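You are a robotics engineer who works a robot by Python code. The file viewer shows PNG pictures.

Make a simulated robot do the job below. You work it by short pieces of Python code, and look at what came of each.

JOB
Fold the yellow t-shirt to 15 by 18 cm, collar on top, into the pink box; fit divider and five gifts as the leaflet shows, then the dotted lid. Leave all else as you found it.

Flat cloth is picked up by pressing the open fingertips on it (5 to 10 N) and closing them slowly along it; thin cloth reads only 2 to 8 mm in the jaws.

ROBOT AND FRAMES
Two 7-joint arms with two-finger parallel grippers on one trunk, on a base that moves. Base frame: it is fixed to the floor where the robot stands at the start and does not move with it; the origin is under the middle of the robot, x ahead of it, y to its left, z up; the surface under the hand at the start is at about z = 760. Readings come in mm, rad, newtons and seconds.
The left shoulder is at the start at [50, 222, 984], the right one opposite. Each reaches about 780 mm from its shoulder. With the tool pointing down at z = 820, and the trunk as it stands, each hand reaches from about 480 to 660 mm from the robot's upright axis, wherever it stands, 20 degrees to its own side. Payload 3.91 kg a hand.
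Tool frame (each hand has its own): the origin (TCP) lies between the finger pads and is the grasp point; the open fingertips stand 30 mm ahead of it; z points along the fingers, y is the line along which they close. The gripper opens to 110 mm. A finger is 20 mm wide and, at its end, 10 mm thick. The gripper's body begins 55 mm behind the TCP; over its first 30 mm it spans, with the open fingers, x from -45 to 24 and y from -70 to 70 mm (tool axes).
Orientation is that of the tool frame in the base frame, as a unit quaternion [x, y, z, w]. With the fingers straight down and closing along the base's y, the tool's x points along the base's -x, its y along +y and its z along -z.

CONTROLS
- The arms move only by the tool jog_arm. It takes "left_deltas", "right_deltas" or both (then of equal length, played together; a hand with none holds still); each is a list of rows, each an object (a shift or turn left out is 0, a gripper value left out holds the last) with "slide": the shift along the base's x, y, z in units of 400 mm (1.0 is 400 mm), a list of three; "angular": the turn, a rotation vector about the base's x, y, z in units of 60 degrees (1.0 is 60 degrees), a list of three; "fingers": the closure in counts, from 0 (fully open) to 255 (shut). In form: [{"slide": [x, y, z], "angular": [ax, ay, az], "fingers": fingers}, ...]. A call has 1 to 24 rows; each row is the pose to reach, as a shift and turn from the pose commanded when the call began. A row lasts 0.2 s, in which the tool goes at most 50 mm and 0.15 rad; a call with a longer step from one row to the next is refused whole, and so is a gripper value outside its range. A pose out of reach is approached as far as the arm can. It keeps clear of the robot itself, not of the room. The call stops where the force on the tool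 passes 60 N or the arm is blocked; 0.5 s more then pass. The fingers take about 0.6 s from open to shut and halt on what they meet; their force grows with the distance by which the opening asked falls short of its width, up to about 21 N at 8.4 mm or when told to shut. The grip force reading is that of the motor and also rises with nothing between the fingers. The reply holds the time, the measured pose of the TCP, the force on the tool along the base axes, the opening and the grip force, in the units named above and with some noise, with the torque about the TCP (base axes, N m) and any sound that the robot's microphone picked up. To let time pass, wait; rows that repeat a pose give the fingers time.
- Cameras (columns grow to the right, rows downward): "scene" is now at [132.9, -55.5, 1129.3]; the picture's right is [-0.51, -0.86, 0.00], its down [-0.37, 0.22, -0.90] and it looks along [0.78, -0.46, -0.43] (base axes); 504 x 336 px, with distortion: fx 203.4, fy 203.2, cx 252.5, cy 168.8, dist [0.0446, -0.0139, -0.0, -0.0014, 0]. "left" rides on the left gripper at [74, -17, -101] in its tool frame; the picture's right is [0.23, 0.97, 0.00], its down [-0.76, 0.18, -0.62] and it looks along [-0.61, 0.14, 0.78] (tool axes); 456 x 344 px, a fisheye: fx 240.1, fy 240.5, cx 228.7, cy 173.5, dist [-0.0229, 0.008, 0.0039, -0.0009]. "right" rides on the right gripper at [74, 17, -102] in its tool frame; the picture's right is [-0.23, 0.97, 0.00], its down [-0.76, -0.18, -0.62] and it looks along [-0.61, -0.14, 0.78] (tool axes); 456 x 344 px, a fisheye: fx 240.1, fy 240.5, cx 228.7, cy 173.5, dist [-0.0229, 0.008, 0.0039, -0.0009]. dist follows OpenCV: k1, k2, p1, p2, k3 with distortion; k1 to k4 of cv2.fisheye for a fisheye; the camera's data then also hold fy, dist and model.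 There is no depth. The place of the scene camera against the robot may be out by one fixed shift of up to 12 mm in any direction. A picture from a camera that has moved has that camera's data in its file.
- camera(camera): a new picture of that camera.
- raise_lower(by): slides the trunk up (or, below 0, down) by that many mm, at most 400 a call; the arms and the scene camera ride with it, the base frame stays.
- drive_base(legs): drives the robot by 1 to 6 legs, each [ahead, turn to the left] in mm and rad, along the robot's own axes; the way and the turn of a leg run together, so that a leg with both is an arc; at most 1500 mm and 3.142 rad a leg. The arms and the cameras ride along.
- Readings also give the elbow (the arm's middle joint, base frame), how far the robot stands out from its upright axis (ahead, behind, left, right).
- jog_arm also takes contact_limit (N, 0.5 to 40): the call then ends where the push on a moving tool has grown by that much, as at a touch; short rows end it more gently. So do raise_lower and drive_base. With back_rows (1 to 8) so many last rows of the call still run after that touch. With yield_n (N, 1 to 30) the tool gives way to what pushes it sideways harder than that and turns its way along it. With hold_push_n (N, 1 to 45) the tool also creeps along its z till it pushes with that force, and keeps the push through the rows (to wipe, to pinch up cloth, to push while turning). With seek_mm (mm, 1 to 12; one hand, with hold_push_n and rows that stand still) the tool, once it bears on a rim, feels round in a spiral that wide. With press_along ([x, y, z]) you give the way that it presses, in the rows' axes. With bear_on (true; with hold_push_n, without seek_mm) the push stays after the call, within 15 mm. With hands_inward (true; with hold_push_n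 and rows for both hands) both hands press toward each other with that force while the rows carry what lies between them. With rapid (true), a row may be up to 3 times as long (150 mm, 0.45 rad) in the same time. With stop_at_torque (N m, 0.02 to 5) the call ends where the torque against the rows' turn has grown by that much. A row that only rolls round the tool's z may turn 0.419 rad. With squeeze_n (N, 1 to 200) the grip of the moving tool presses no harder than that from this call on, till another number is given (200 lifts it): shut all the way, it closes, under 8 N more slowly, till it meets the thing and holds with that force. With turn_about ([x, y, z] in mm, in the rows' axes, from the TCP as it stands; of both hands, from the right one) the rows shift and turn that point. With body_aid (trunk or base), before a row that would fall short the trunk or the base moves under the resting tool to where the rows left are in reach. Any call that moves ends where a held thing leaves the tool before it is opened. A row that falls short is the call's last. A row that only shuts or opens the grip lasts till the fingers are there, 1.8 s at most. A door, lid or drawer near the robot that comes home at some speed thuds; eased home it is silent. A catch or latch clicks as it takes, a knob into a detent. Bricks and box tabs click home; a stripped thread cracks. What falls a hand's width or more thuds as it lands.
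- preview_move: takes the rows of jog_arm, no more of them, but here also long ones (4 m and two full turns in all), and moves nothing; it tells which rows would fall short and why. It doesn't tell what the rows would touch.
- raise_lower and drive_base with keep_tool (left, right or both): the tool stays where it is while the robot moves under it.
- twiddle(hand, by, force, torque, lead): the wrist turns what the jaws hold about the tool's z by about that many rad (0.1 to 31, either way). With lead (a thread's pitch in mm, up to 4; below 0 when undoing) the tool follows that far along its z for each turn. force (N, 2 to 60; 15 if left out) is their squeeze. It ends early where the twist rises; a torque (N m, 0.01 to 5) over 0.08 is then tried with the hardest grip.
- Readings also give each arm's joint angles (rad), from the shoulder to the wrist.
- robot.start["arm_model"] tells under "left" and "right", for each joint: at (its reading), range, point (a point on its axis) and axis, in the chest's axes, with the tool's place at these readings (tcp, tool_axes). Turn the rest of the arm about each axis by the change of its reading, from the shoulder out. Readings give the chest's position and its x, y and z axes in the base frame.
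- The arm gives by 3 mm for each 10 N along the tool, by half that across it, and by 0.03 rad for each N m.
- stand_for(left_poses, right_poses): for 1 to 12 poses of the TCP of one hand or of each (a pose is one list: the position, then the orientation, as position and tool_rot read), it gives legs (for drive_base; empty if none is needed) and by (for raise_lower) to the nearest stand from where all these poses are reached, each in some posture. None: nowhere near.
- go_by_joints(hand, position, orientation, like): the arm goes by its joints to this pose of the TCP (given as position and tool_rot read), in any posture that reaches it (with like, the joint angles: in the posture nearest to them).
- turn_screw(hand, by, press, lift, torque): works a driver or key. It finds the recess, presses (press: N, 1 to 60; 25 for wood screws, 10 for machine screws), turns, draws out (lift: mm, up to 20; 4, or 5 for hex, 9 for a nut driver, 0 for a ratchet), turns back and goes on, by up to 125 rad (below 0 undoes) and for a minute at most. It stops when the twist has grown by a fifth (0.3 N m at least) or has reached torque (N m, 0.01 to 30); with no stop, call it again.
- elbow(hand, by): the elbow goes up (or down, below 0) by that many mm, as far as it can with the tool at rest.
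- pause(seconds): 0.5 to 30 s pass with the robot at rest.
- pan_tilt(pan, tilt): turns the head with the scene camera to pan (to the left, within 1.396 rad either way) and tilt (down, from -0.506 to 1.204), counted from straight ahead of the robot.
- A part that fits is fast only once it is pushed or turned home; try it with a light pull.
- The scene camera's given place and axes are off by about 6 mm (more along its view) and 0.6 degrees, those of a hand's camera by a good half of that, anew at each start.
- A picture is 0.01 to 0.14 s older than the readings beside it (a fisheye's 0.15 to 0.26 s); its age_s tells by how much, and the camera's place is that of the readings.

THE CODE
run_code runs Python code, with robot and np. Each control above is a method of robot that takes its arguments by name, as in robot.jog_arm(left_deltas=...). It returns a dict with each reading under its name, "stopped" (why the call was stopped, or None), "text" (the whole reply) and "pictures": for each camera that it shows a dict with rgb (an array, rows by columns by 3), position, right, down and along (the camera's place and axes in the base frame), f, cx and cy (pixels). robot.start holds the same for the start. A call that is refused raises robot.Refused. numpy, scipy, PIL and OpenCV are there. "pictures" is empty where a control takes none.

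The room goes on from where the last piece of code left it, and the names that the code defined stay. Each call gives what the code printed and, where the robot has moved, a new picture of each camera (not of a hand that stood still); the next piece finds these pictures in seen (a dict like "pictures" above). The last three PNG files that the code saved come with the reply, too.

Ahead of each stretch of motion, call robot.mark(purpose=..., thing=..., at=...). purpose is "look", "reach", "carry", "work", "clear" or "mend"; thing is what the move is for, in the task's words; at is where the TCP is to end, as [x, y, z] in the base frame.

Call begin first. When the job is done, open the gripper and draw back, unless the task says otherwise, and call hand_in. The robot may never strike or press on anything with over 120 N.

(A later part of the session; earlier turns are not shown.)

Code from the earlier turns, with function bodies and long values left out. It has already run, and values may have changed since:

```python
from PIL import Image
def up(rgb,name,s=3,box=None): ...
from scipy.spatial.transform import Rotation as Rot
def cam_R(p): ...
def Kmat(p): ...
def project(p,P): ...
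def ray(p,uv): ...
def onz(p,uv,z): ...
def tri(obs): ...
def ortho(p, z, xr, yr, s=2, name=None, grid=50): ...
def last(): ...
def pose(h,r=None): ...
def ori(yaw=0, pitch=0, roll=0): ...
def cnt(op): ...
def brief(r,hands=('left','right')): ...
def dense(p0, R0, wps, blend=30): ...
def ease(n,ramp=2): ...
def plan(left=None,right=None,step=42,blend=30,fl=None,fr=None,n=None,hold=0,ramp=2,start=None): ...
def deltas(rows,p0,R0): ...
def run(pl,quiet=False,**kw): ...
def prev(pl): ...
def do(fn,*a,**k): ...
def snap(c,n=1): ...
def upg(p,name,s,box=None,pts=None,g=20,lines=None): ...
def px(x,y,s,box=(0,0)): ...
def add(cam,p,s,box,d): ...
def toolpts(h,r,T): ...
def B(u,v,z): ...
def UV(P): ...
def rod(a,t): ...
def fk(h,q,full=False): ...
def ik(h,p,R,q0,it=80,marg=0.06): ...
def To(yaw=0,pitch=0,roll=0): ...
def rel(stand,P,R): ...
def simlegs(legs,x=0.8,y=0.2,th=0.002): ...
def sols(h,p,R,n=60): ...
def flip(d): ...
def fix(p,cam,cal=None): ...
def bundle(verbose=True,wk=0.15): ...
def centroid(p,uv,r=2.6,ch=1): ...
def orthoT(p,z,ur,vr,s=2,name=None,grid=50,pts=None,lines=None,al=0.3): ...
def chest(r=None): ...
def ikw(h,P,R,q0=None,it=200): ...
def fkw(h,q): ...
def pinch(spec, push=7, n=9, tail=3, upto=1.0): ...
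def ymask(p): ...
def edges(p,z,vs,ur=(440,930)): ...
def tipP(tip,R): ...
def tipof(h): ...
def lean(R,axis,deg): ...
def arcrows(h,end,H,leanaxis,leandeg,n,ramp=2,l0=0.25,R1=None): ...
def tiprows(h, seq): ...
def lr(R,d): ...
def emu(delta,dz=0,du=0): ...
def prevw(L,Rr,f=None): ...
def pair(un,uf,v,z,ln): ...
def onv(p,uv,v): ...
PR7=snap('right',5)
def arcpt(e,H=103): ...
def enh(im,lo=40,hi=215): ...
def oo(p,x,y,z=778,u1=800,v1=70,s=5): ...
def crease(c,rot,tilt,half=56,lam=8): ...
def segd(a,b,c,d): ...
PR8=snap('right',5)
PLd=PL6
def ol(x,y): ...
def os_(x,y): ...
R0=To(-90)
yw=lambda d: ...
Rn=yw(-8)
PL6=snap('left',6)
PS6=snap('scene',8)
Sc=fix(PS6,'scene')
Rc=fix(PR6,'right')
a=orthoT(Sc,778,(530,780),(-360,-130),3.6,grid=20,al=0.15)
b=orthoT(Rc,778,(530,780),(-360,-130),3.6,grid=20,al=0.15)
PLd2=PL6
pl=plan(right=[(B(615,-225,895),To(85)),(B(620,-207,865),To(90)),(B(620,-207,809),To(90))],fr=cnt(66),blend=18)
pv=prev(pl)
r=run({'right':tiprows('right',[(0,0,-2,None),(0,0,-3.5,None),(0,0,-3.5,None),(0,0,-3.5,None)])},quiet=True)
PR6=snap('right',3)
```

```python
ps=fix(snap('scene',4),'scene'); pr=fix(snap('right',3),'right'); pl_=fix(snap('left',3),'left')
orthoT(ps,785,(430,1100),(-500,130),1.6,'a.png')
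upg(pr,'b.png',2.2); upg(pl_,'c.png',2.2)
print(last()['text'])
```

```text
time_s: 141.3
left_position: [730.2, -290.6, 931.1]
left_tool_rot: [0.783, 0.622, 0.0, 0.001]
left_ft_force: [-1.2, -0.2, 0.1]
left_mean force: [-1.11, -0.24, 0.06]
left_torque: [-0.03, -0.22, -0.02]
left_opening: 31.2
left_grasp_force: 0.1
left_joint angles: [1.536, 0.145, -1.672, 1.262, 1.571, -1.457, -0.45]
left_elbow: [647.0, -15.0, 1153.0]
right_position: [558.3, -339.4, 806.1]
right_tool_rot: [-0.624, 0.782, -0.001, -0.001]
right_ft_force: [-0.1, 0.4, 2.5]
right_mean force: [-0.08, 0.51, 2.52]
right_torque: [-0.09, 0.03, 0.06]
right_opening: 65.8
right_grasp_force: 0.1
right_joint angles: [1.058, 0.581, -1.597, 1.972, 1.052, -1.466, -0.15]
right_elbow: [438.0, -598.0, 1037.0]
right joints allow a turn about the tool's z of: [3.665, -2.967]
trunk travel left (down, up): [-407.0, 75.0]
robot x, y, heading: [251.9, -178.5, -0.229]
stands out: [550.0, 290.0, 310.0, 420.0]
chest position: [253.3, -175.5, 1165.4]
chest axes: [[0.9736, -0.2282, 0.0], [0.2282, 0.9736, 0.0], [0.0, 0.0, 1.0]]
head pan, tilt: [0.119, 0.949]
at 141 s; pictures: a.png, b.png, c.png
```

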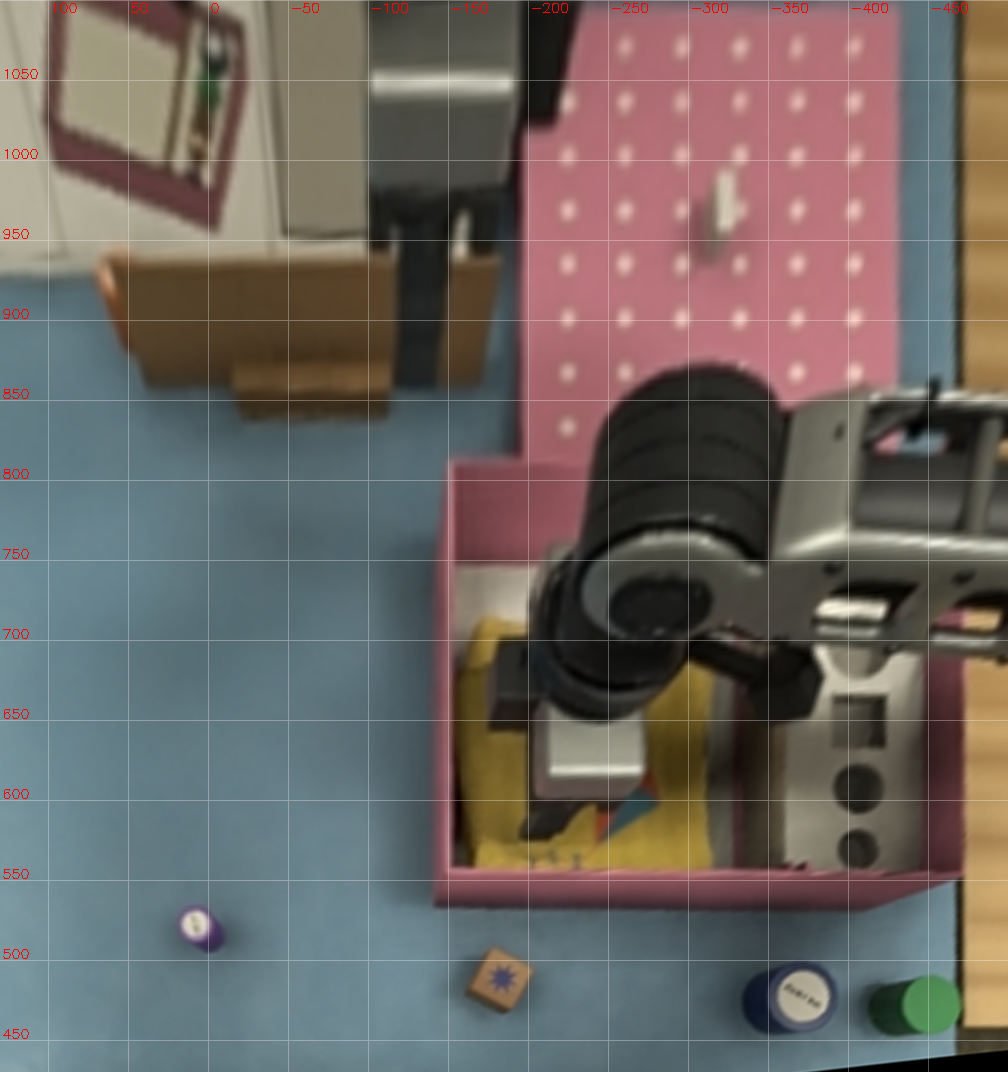

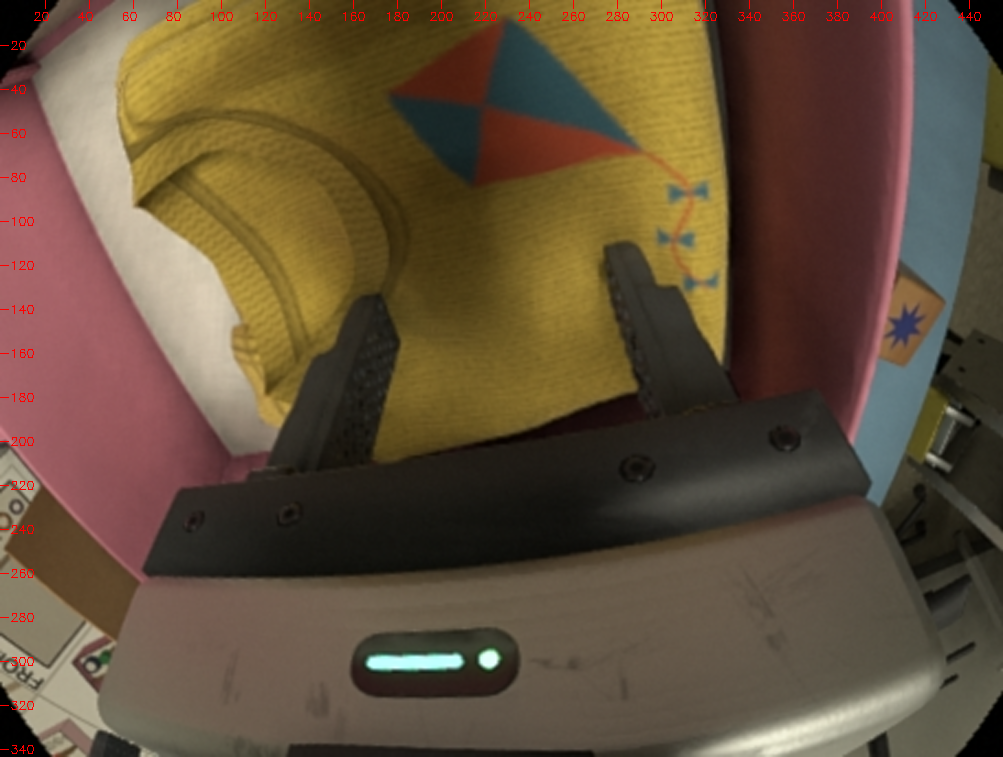

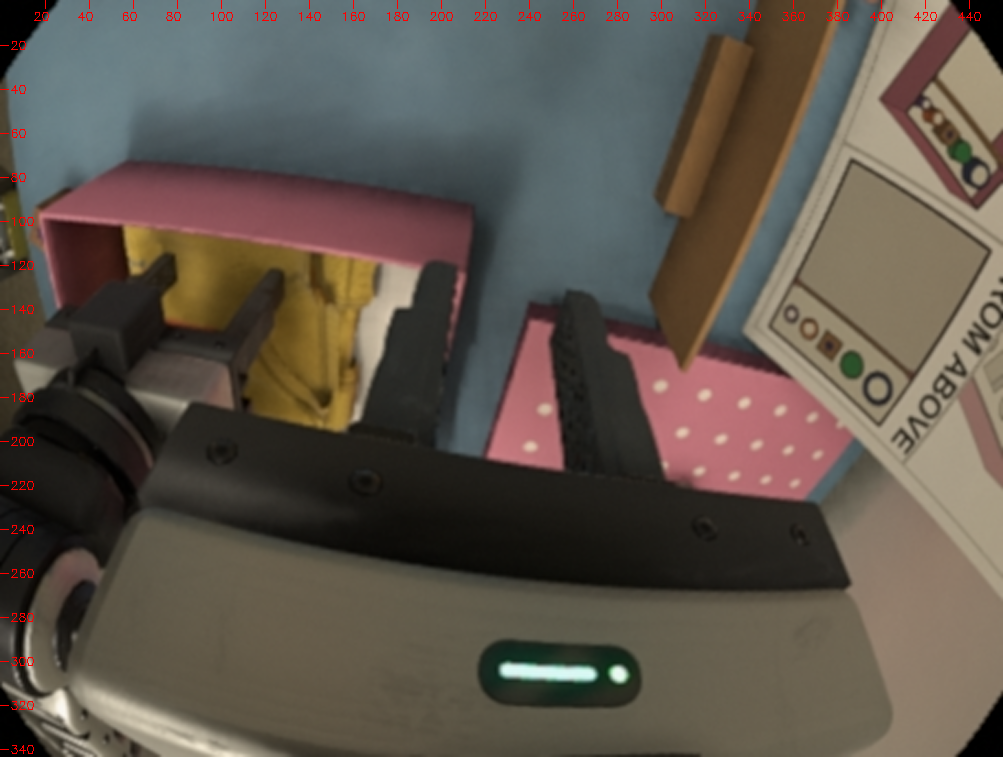

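```python
rows=tiprows('right',[(0,0.5,-1.3,None),(0,4,-1.5,None),(0,9,-1.5,None),(0,13,-1.5,None),(0,14,-1.5,None)])
robot.mark(purpose='work',thing='yellow t-shirt',at=np.round(rows[-1][0],1).tolist())
r=run({'right':rows})
pr2=fix(snap('right',3),'right'); ps2=fix(snap('scene',4),'scene')
a=orthoT(pr,776,(520,790),(-360,-120),3); b=orthoT(pr2,776,(520,790),(-360,-120),3)
Image.fromarray(np.hstack([a,b])).save('a.png')
a=orthoT(ps,776,(520,790),(-360,-120),3); b=orthoT(ps2,776,(520,790),(-360,-120),3)
Image.fromarray(np.hstack([a,b])).save('b.png')
```

```text
t 142.6 stopped: None
right [561.3, -326.1, 804.6] z [-0.001, -0.006, -1.0] y [-0.975, 0.223, -0.001] F [0.2, 0.0, 1.8] op 65.8 g 0.1 q [1.072, 0.532, -1.616, 1.946, 1.058, -1.464, -0.124] el [448.0, -587.0, 1037.0]
  | right joints allow a turn about the tool's z of: [3.665, -2.967]
base [251.9, -178.5, -0.229] chest [253.3, -175.6, 1164.9]
at 143 s; pictures: scene, right, a.png, b.png
```

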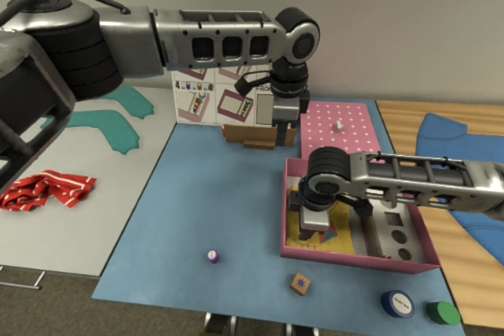

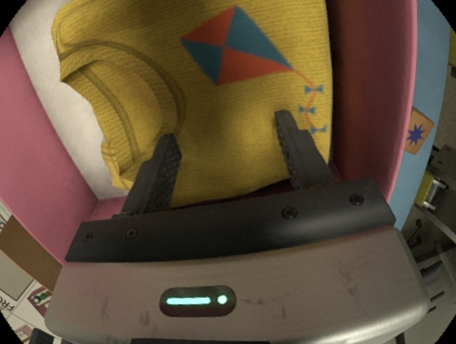

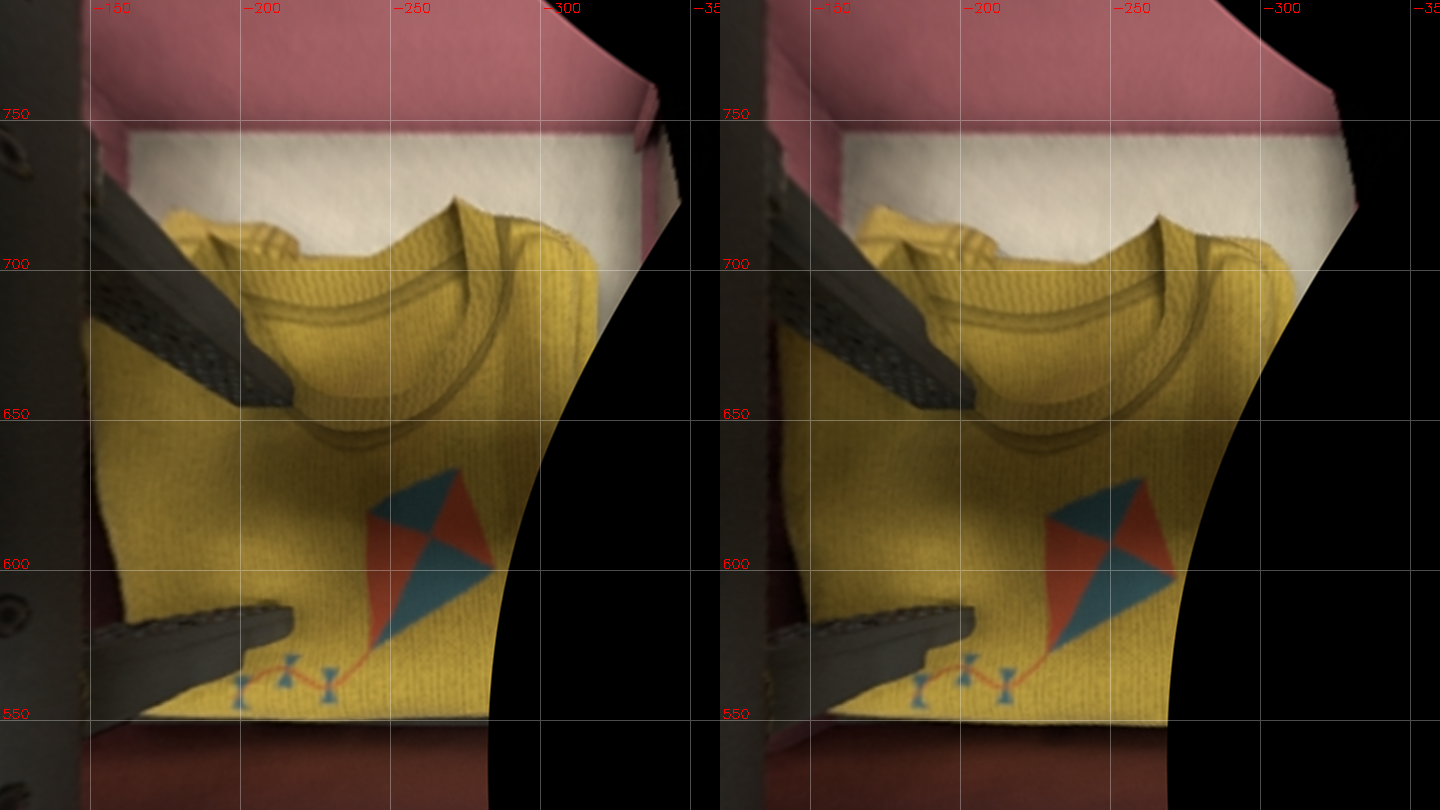

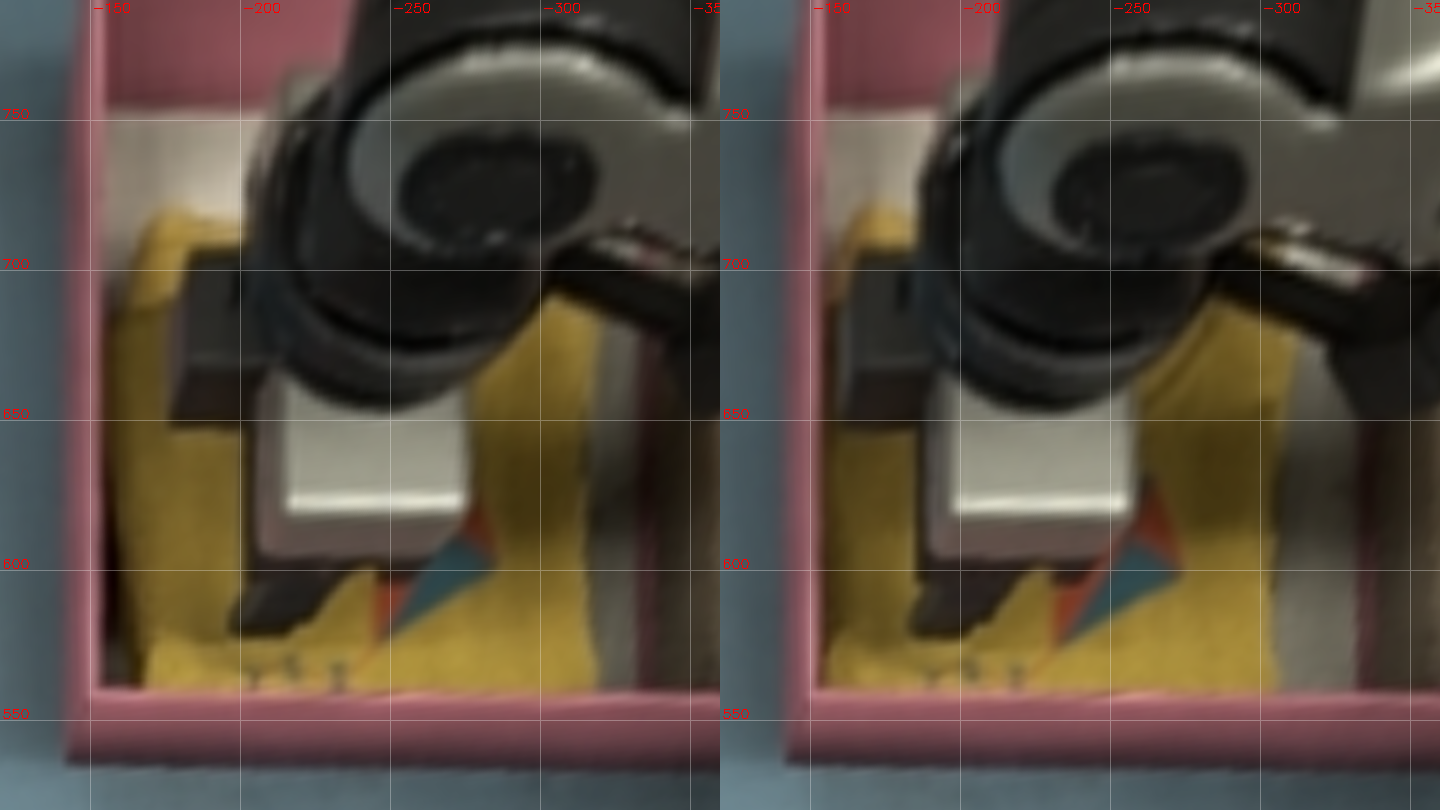

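```python
def vcam(h,P,R):
    p={'left':pl_,'right':pr}[h]; P0,R0=VC[h]
    q=dict(p); D=R*R0.inv()
    q['position']=np.asarray(P)+D.apply(p['position']-P0)
    for k in ('right','down','along'): q[k]=D.apply(p[k])
    return q
pr=pr2; pl_=fix(snap('left',1),'left')
VC={'left':pose('left'),'right':pose('right')}
pts=np.array([B(543,-340,841),B(762,-340,841),B(477,-368,791),B(471,-446,791),B(729,-388,812),B(561,-388,812)])
for tip,yaw,pit in [((540,-500,880),60,15),((530,-490,880),45,15),((560,-490,885),70,20),((520,-480,880),45,10),((600,-490,890),90,20)]:
    R=To(yaw,pit); P=tipP(B(*tip),R); c=vcam('right',P,R)
    print(tip,yaw,pit,'cam',UV(c['position']).round(0),project(c,pts).round(0).tolist(),'wrist',np.linalg.norm(P-R.apply([0,0,190])-B(335,-340,1164)).round(0))
RD=To(-90,-15); print(UV(RD.apply([0,0,1])))
dv=np.array([B(880,45,837),B(880,-174,837),B(880,45,762),B(880,-174,762),B(912,56,800)])
for tip in [(880,-64.5,870),(880,-64.5,850),(880,-64.5,820)]:
  for pit in (0,15):
    R=To(-90,pit); P=tipP(B(*tip),R); c=vcam('left',P,R)
    print(tip,pit,UV(R.apply([0,0,1])).round(2),project(c,dv).round(0).tolist(),'wrist',np.linalg.norm(P-R.apply([0,0,190])-B(335,104,1164)).round(0))
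print({j:None for j in []}); am=robot.start['arm_model']['right']; print([ (a['range']) for a in am['joints']] if 'joints' in am else am)
```

```text
(540, -500, 880) 60 15 cam [ 470. -585.  992.] [[313.0, 182.0], [194.0, 237.0], [338.0, 114.0], [313.0, 65.0], [184.0, 205.0], [276.0, 152.0]] wrist 283.0
(530, -490, 880) 45 15 cam [ 441. -554.  992.] [[331.0, 167.0], [228.0, 237.0], [343.0, 91.0], [298.0, 46.0], [212.0, 208.0], [286.0, 143.0]] wrist 255.0
(560, -490, 885) 70 20 cam [ 503. -594.  987.] [[302.0, 168.0], [170.0, 215.0], [334.0, 105.0], [322.0, 53.0], [163.0, 181.0], [270.0, 134.0]] wrist 306.0
(520, -480, 880) 45 10 cam [ 438. -537. 1001.] [[321.0, 178.0], [221.0, 251.0], [333.0, 100.0], [284.0, 55.0], [205.0, 221.0], [276.0, 154.0]] wrist 240.0
(600, -490, 890) 90 20 cam [ 582. -608.  992.] [[293.0, 172.0], [138.0, 199.0], [332.0, 121.0], [344.0, 74.0], [144.0, 160.0], [273.0, 133.0]] wrist 354.0
[-0.    0.26 -0.97]
(880, -64.5, 870) 0 [ 0.25 -0.06 -0.97] [[96.0, 132.0], [348.0, 128.0], [125.0, 115.0], [316.0, 113.0], [99.0, 92.0]] wrist 520.0
(880, -64.5, 870) 15 [ 0.25 -0.31 -0.92] [[75.0, 143.0], [324.0, 121.0], [95.0, 123.0], [285.0, 108.0], [70.0, 99.0]] wrist 508.0
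(880, -64.5, 850) 0 [ 0.25 -0.06 -0.97] [[85.0, 139.0], [360.0, 135.0], [119.0, 119.0], [323.0, 116.0], [90.0, 95.0]] wrist 524.0
(880, -64.5, 850) 15 [ 0.25 -0.31 -0.92] [[67.0, 151.0], [337.0, 126.0], [90.0, 127.0], [293.0, 111.0], [63.0, 101.0]] wrist 512.0
(880, -64.5, 820) 0 [ 0.25 -0.06 -0.97] [[66.0, 152.0], [381.0, 146.0], [108.0, 125.0], [335.0, 122.0], [73.0, 99.0]] wrist 530.0
(880, -64.5, 820) 15 [ 0.25 -0.31 -0.92] [[52.0, 168.0], [361.0, 135.0], [83.0, 135.0], [309.0, 116.0], [49.0, 107.0]] wrist 520.0
{}
{'at': [0.03019, 1.99858, 0.40335, 2.02144, -0.99013, 1.73905, -2.55586], 'range': [[-1.15192, 2.96706], [-0.40143, 2.56563], [-2.56563, 2.56563], [0.03491, 2.51327], [-2.86234, 2.86234], [-2.00713, 2.00713], [-3.00197, 3.00197]], 'point': [[50.0, -157.8, 0.0], [50.0, -222.2, 0.0], [48.9, -303.5, 37.0], [64.4, -489.8, 131.1], [148.0, -454.7, 157.2], [309.2, -348.4, 189.6], [309.2, -348.4, 134.6]], 'axis': [[0.0, -1.0, 0.0], [-0.9995, 0.0, -0.0302], [-0.0125, -0.9099, 0.4146], [-0.4176, 0.3815, 0.8247], [0.8233, 0.5428, 0.1658], [-0.5505, 0.8349, 0.0003], [-0.0016, -0.0007, -1.0]], 'slides': [False, False, False, False, False, False, False], 'tcp': [308.9, -348.5, -0.4], 'tool_axes': [[-1.0, 0.0027, 0.0016], [0.0027, 1.0, -0.0007], [-0.0016, -0.0007, -1.0]]}
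at 143 s; pictures: none, as the robot has not moved
```

```python
RD=Rot.from_quat([0,1,0,0])
print(np.degrees((To(90).inv()*pose('right')[1]).magnitude()), np.degrees((To(-90).inv()*pose('left')[1]).magnitude()))
import types
G=set()
for k,f in list(globals().items()):
    if isinstance(f,types.FunctionType) and f.__globals__ is globals():
        def names(co):
            s=set(co.co_names)
            for c_ in co.co_consts:
                if isinstance(c_,types.CodeType): s|=names(c_)
            return s
        G|={n for n in names(f.__code__) if n in globals() and not isinstance(globals()[n],(types.FunctionType,types.ModuleType))}
print(sorted(G))
dpts=np.array([B(880,45,837),B(880,-174,837),B(880,45,762),B(880,-174,762),B(912,56,800)])
for tip in [(880,-64.5,870),(880,-64.5,820)]:
  for pit in (0,15):
    R_=To(-90,pit); P_=tipP(B(*tip),R_); c_=vcam('left',P_,R_)
    print(tip,pit,UV(R_.apply([0,0,1])).round(2),project(c_,dpts).round(0).tolist(),'wrist',np.linalg.norm(P_-R_.apply([0,0,190])-B(335,104,1164)).round(0))
for tip,yaw,pit in [((600,-490,890),90,20),((600,-500,880),80,25),((580,-500,875),75,25),((560,-500,875),60,25),((620,-500,880),90,25),((570,-510,870),70,25)]:
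    R_=To(yaw,pit); P_=tipP(B(*tip),R_); c_=vcam('right',P_,R_)
    print(tip,yaw,pit,'cam',UV(c_['position']).round(0),project(c_,pts).round(0).tolist())
upg(PLd2,'a.png',2.2,pts=dpts); upg(PR8,'b.png',2.2,pts=pts)
```

```text
0.3302485382508902 0.25170418107942494
['AMn', 'CAL', 'KNOWN', 'Lc', 'OBS', 'ONT', 'R0', 'RD', 'RT', 'Rot', 'S', 'Sc', 'Slerp', 'T', 'TH', 'VC', 'YAW', 'ZT', 'end', 'eu', 'ev', 'ez', 'pl_', 'pr', 'r_', 'rng', 'robot', 't0', 'x']
(880, -64.5, 870) 0 [ 0.  0. -1.] [[266.0, -25.0], [203.0, 210.0], [254.0, -14.0], [208.0, 167.0], [301.0, -18.0]] wrist 575.0
(880, -64.5, 870) 15 [ 0.   -0.26 -0.97] [[276.0, -39.0], [207.0, 184.0], [266.0, -43.0], [214.0, 136.0], [319.0, -39.0]] wrist 562.0
(880, -64.5, 820) 0 [ 0.  0. -1.] [[281.0, -39.0], [199.0, 250.0], [261.0, -21.0], [205.0, 194.0], [322.0, -25.0]] wrist 584.0
(880, -64.5, 820) 15 [ 0.   -0.26 -0.97] [[291.0, -34.0], [201.0, 226.0], [271.0, -41.0], [209.0, 166.0], [344.0, -33.0]] wrist 572.0
(600, -490, 890) 90 20 cam [ 582. -608.  992.] [[293.0, 172.0], [138.0, 199.0], [332.0, 121.0], [344.0, 74.0], [144.0, 160.0], [273.0, 133.0]]
(600, -500, 880) 80 25 cam [ 560. -621.  971.] [[313.0, 164.0], [166.0, 201.0], [349.0, 108.0], [355.0, 62.0], [166.0, 166.0], [289.0, 129.0]]
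(580, -500, 875) 75 25 cam [ 530. -617.  966.] [[309.0, 168.0], [169.0, 208.0], [344.0, 108.0], [343.0, 61.0], [165.0, 174.0], [281.0, 134.0]]
(560, -500, 875) 60 25 cam [ 481. -600.  966.] [[324.0, 160.0], [200.0, 211.0], [351.0, 92.0], [332.0, 44.0], [190.0, 181.0], [288.0, 130.0]]
(620, -500, 880) 90 25 cam [ 602. -626.  971.] [[307.0, 169.0], [152.0, 196.0], [345.0, 119.0], [361.0, 77.0], [158.0, 159.0], [290.0, 133.0]]
(570, -510, 870) 70 25 cam [ 510. -622.  961.] [[315.0, 172.0], [182.0, 214.0], [347.0, 111.0], [341.0, 66.0], [176.0, 183.0], [285.0, 141.0]]
at 143 s; pictures: a.png, b.png
```

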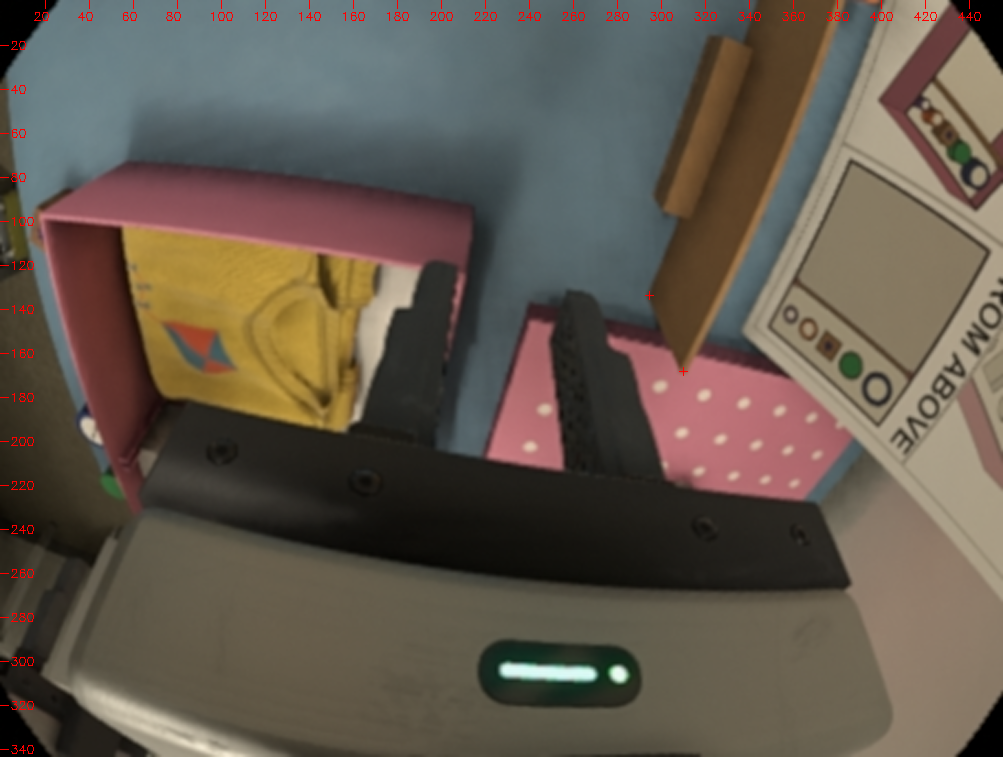

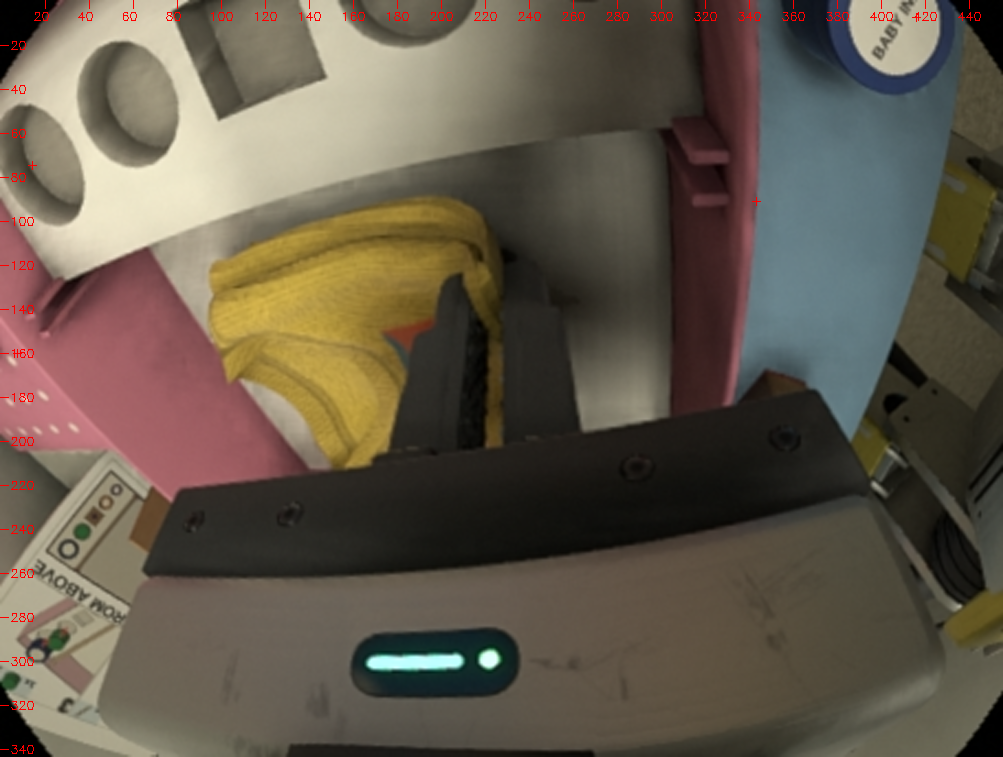

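```python
tR=UV(tipof('right')); R90=To(90)
Rpark=To(90,25); RDIV=To(-90,12)
Wr=[(tipP(B(tR[0],tR[1],815),R90),R90),(tipP(B(tR[0],tR[1]-15,885),R90),R90),(tipP(B(620,-380,900),To(90,12)),To(90,12)),(tipP(B(615,-505,885),Rpark),Rpark)]
Wl=[(tipP(B(850,-80,895),To(-90,8)),To(-90,8)),(tipP(B(880,-64.5,862),RDIV),RDIV)]
pl=plan(left=Wl,right=Wr,fr=[(0.3,cnt(90))],fl=cnt(24),blend=25)
pv=prev(pl)
for (a,Ra,_),(b,Rb,_) in zip(pl['left'],pl['right']): print(UV(a+Ra.apply([0,0,30])).round(0),UV(b+Rb.apply([0,0,30])).round(0))
```

```text
13 rows; every row is in reach
[ 780. -119.  901.] [ 620. -193.  787.]
[ 787. -115.  900.] [ 620. -194.  813.]
[ 797. -110.  899.] [ 620. -201.  851.]
[ 808. -104.  898.] [ 620. -213.  883.]
[818. -98. 898.] [ 620. -249.  888.]
[829. -92. 897.] [ 620. -286.  892.]
[839. -86. 896.] [ 620. -323.  895.]
[849. -81. 893.] [ 620. -360.  898.]
[857. -76. 887.] [ 619. -396.  898.]
[865. -72. 879.] [ 618. -432.  894.]
[872. -68. 870.] [ 616. -469.  889.]
[877. -66. 865.] [ 615. -493.  886.]
[880. -64. 862.] [ 615. -505.  885.]
at 143 s; pictures: scene
```

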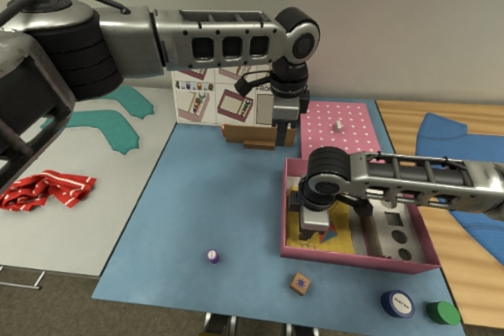

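```python
robot.mark(purpose='reach',thing='divider',at=np.round(Wl[-1][0],1).tolist())
r=run(pl)
PS9=fix(snap('scene',6),'scene'); PR9=fix(snap('right',5),'right'); PL9=fix(snap('left',5),'left')
orthoT(PS9,776,(500,820),(-460,-120),3,'a.png')
upg(PR9,'b.png',2.4); upg(PL9,'c.png',2.4,pts=dpts)
```

```text
t 145.6 stopped: None
left [845.2, -252.5, 891.2] z [-0.05, -0.198, -0.979] y [0.975, -0.221, -0.005] F [-0.6, 0.0, 0.5] op 24.2 g 0.0 q [1.408, 0.115, -1.564, 0.681, 1.658, -1.333, -1.025] el [642.0, -24.1, 1117.0]
right [484.5, -641.9, 911.9] z [0.094, 0.412, -0.906] y [-0.974, 0.226, 0.001] F [0.6, 0.0, -1.0] op 90.0 g 0.1 q [1.007, 1.614, -1.297, 1.817, 1.977, -1.223, -1.504] el [191.0, -695.0, 1166.0]
  | left joints allow a turn about the tool's z of: [1.92, -4.014]
  | right joints allow a turn about the tool's z of: [4.363, -1.396]
base [251.9, -178.5, -0.229] chest [253.2, -175.6, 1165.2]
at 146 s; pictures: scene, right, left, a.png, b.png, c.png
```

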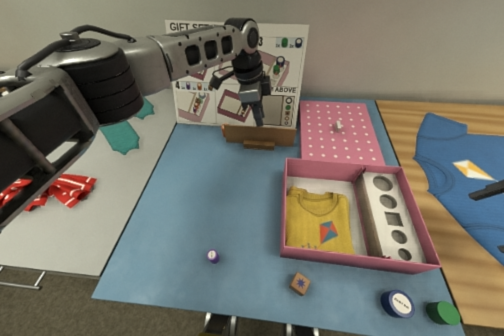

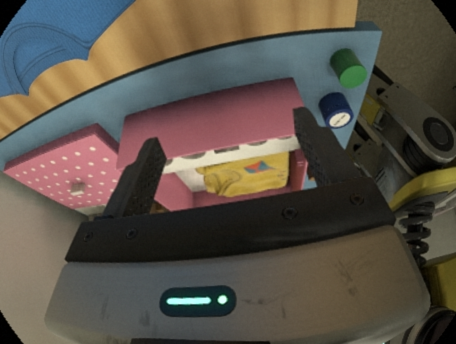

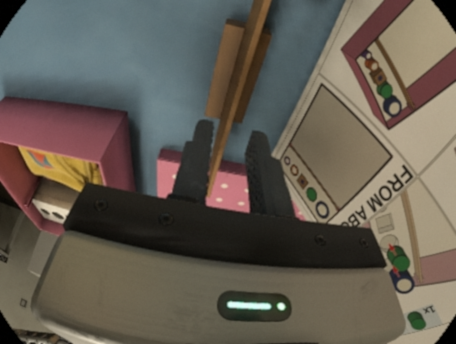

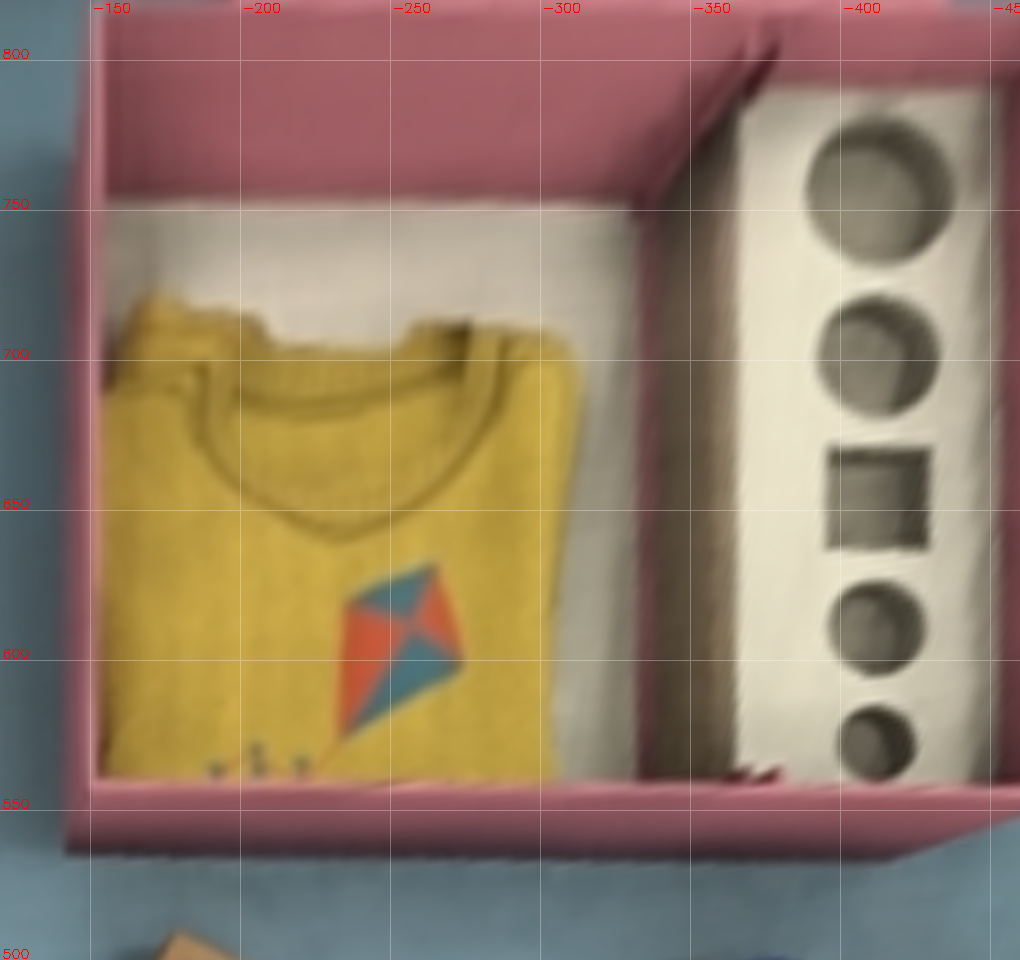

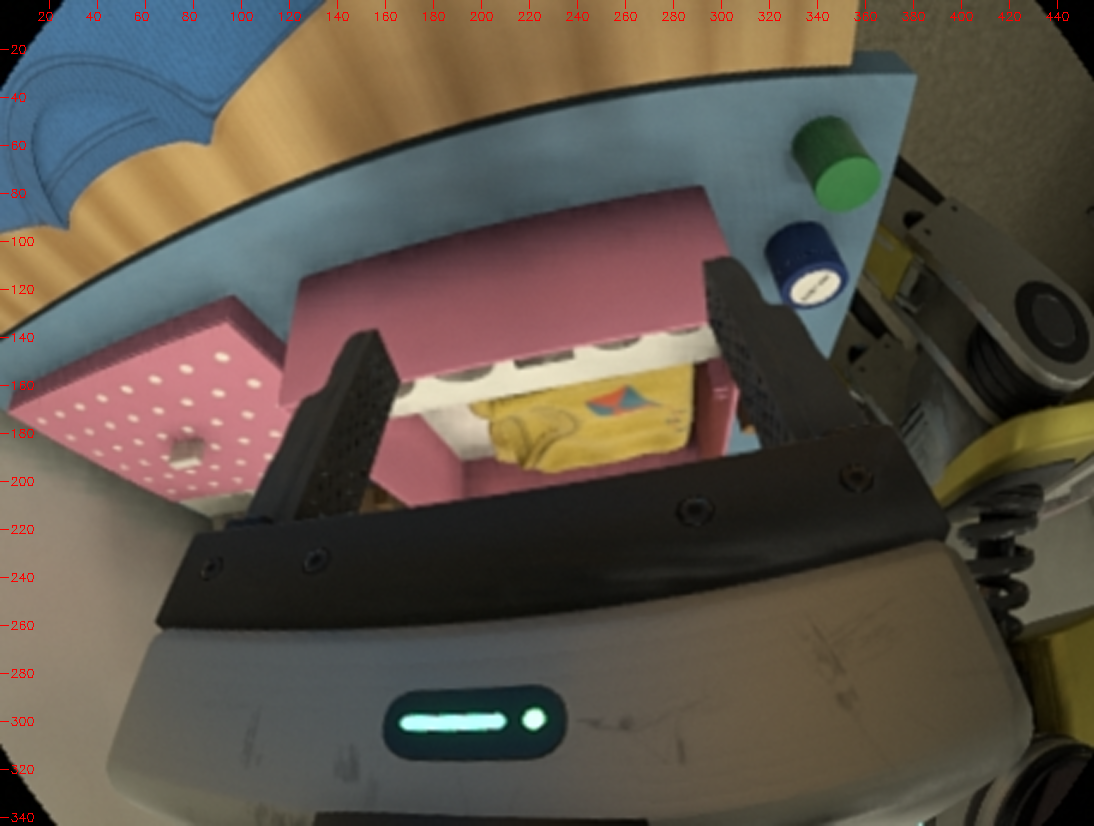

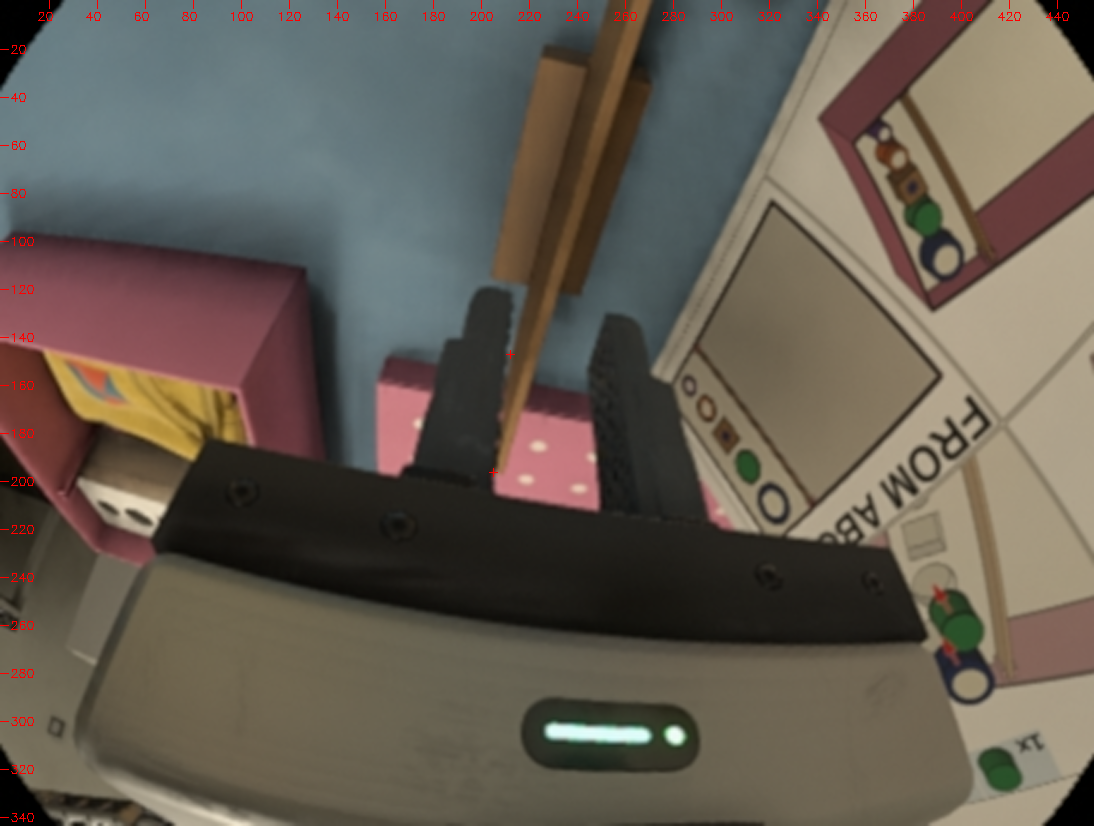

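```python
a=orthoT(PL9,837,(850,910),(-190,60),5,grid=10,al=0.2)
b=orthoT(PLd2,837,(850,910),(-190,60),5,grid=10,al=0.2)
c=orthoT(PS9,837,(850,910),(-190,60),5,grid=10,al=0.2)
d=orthoT(PLd,837,(850,910),(-190,60),5,grid=10,al=0.2)
Image.fromarray(np.vstack([a,b,c,d])).save('a.png')
ims=[upg(PR8,None,8,box=(290,35,370,115),g=10),upg(PR8,None,8,box=(0,100,80,180),g=10)]
ims2=[upg(PR9,None,8,box=(260,120,340,200),g=10),upg(PR9,None,8,box=(120,140,200,220),g=10)]
Image.fromarray(np.vstack([np.hstack(ims),np.hstack(ims2)])).save('b.png')
upg(PR7,'c.png',2.4,pts=pts)
```

```text
at 146 s; pictures: a.png, b.png, c.png
```

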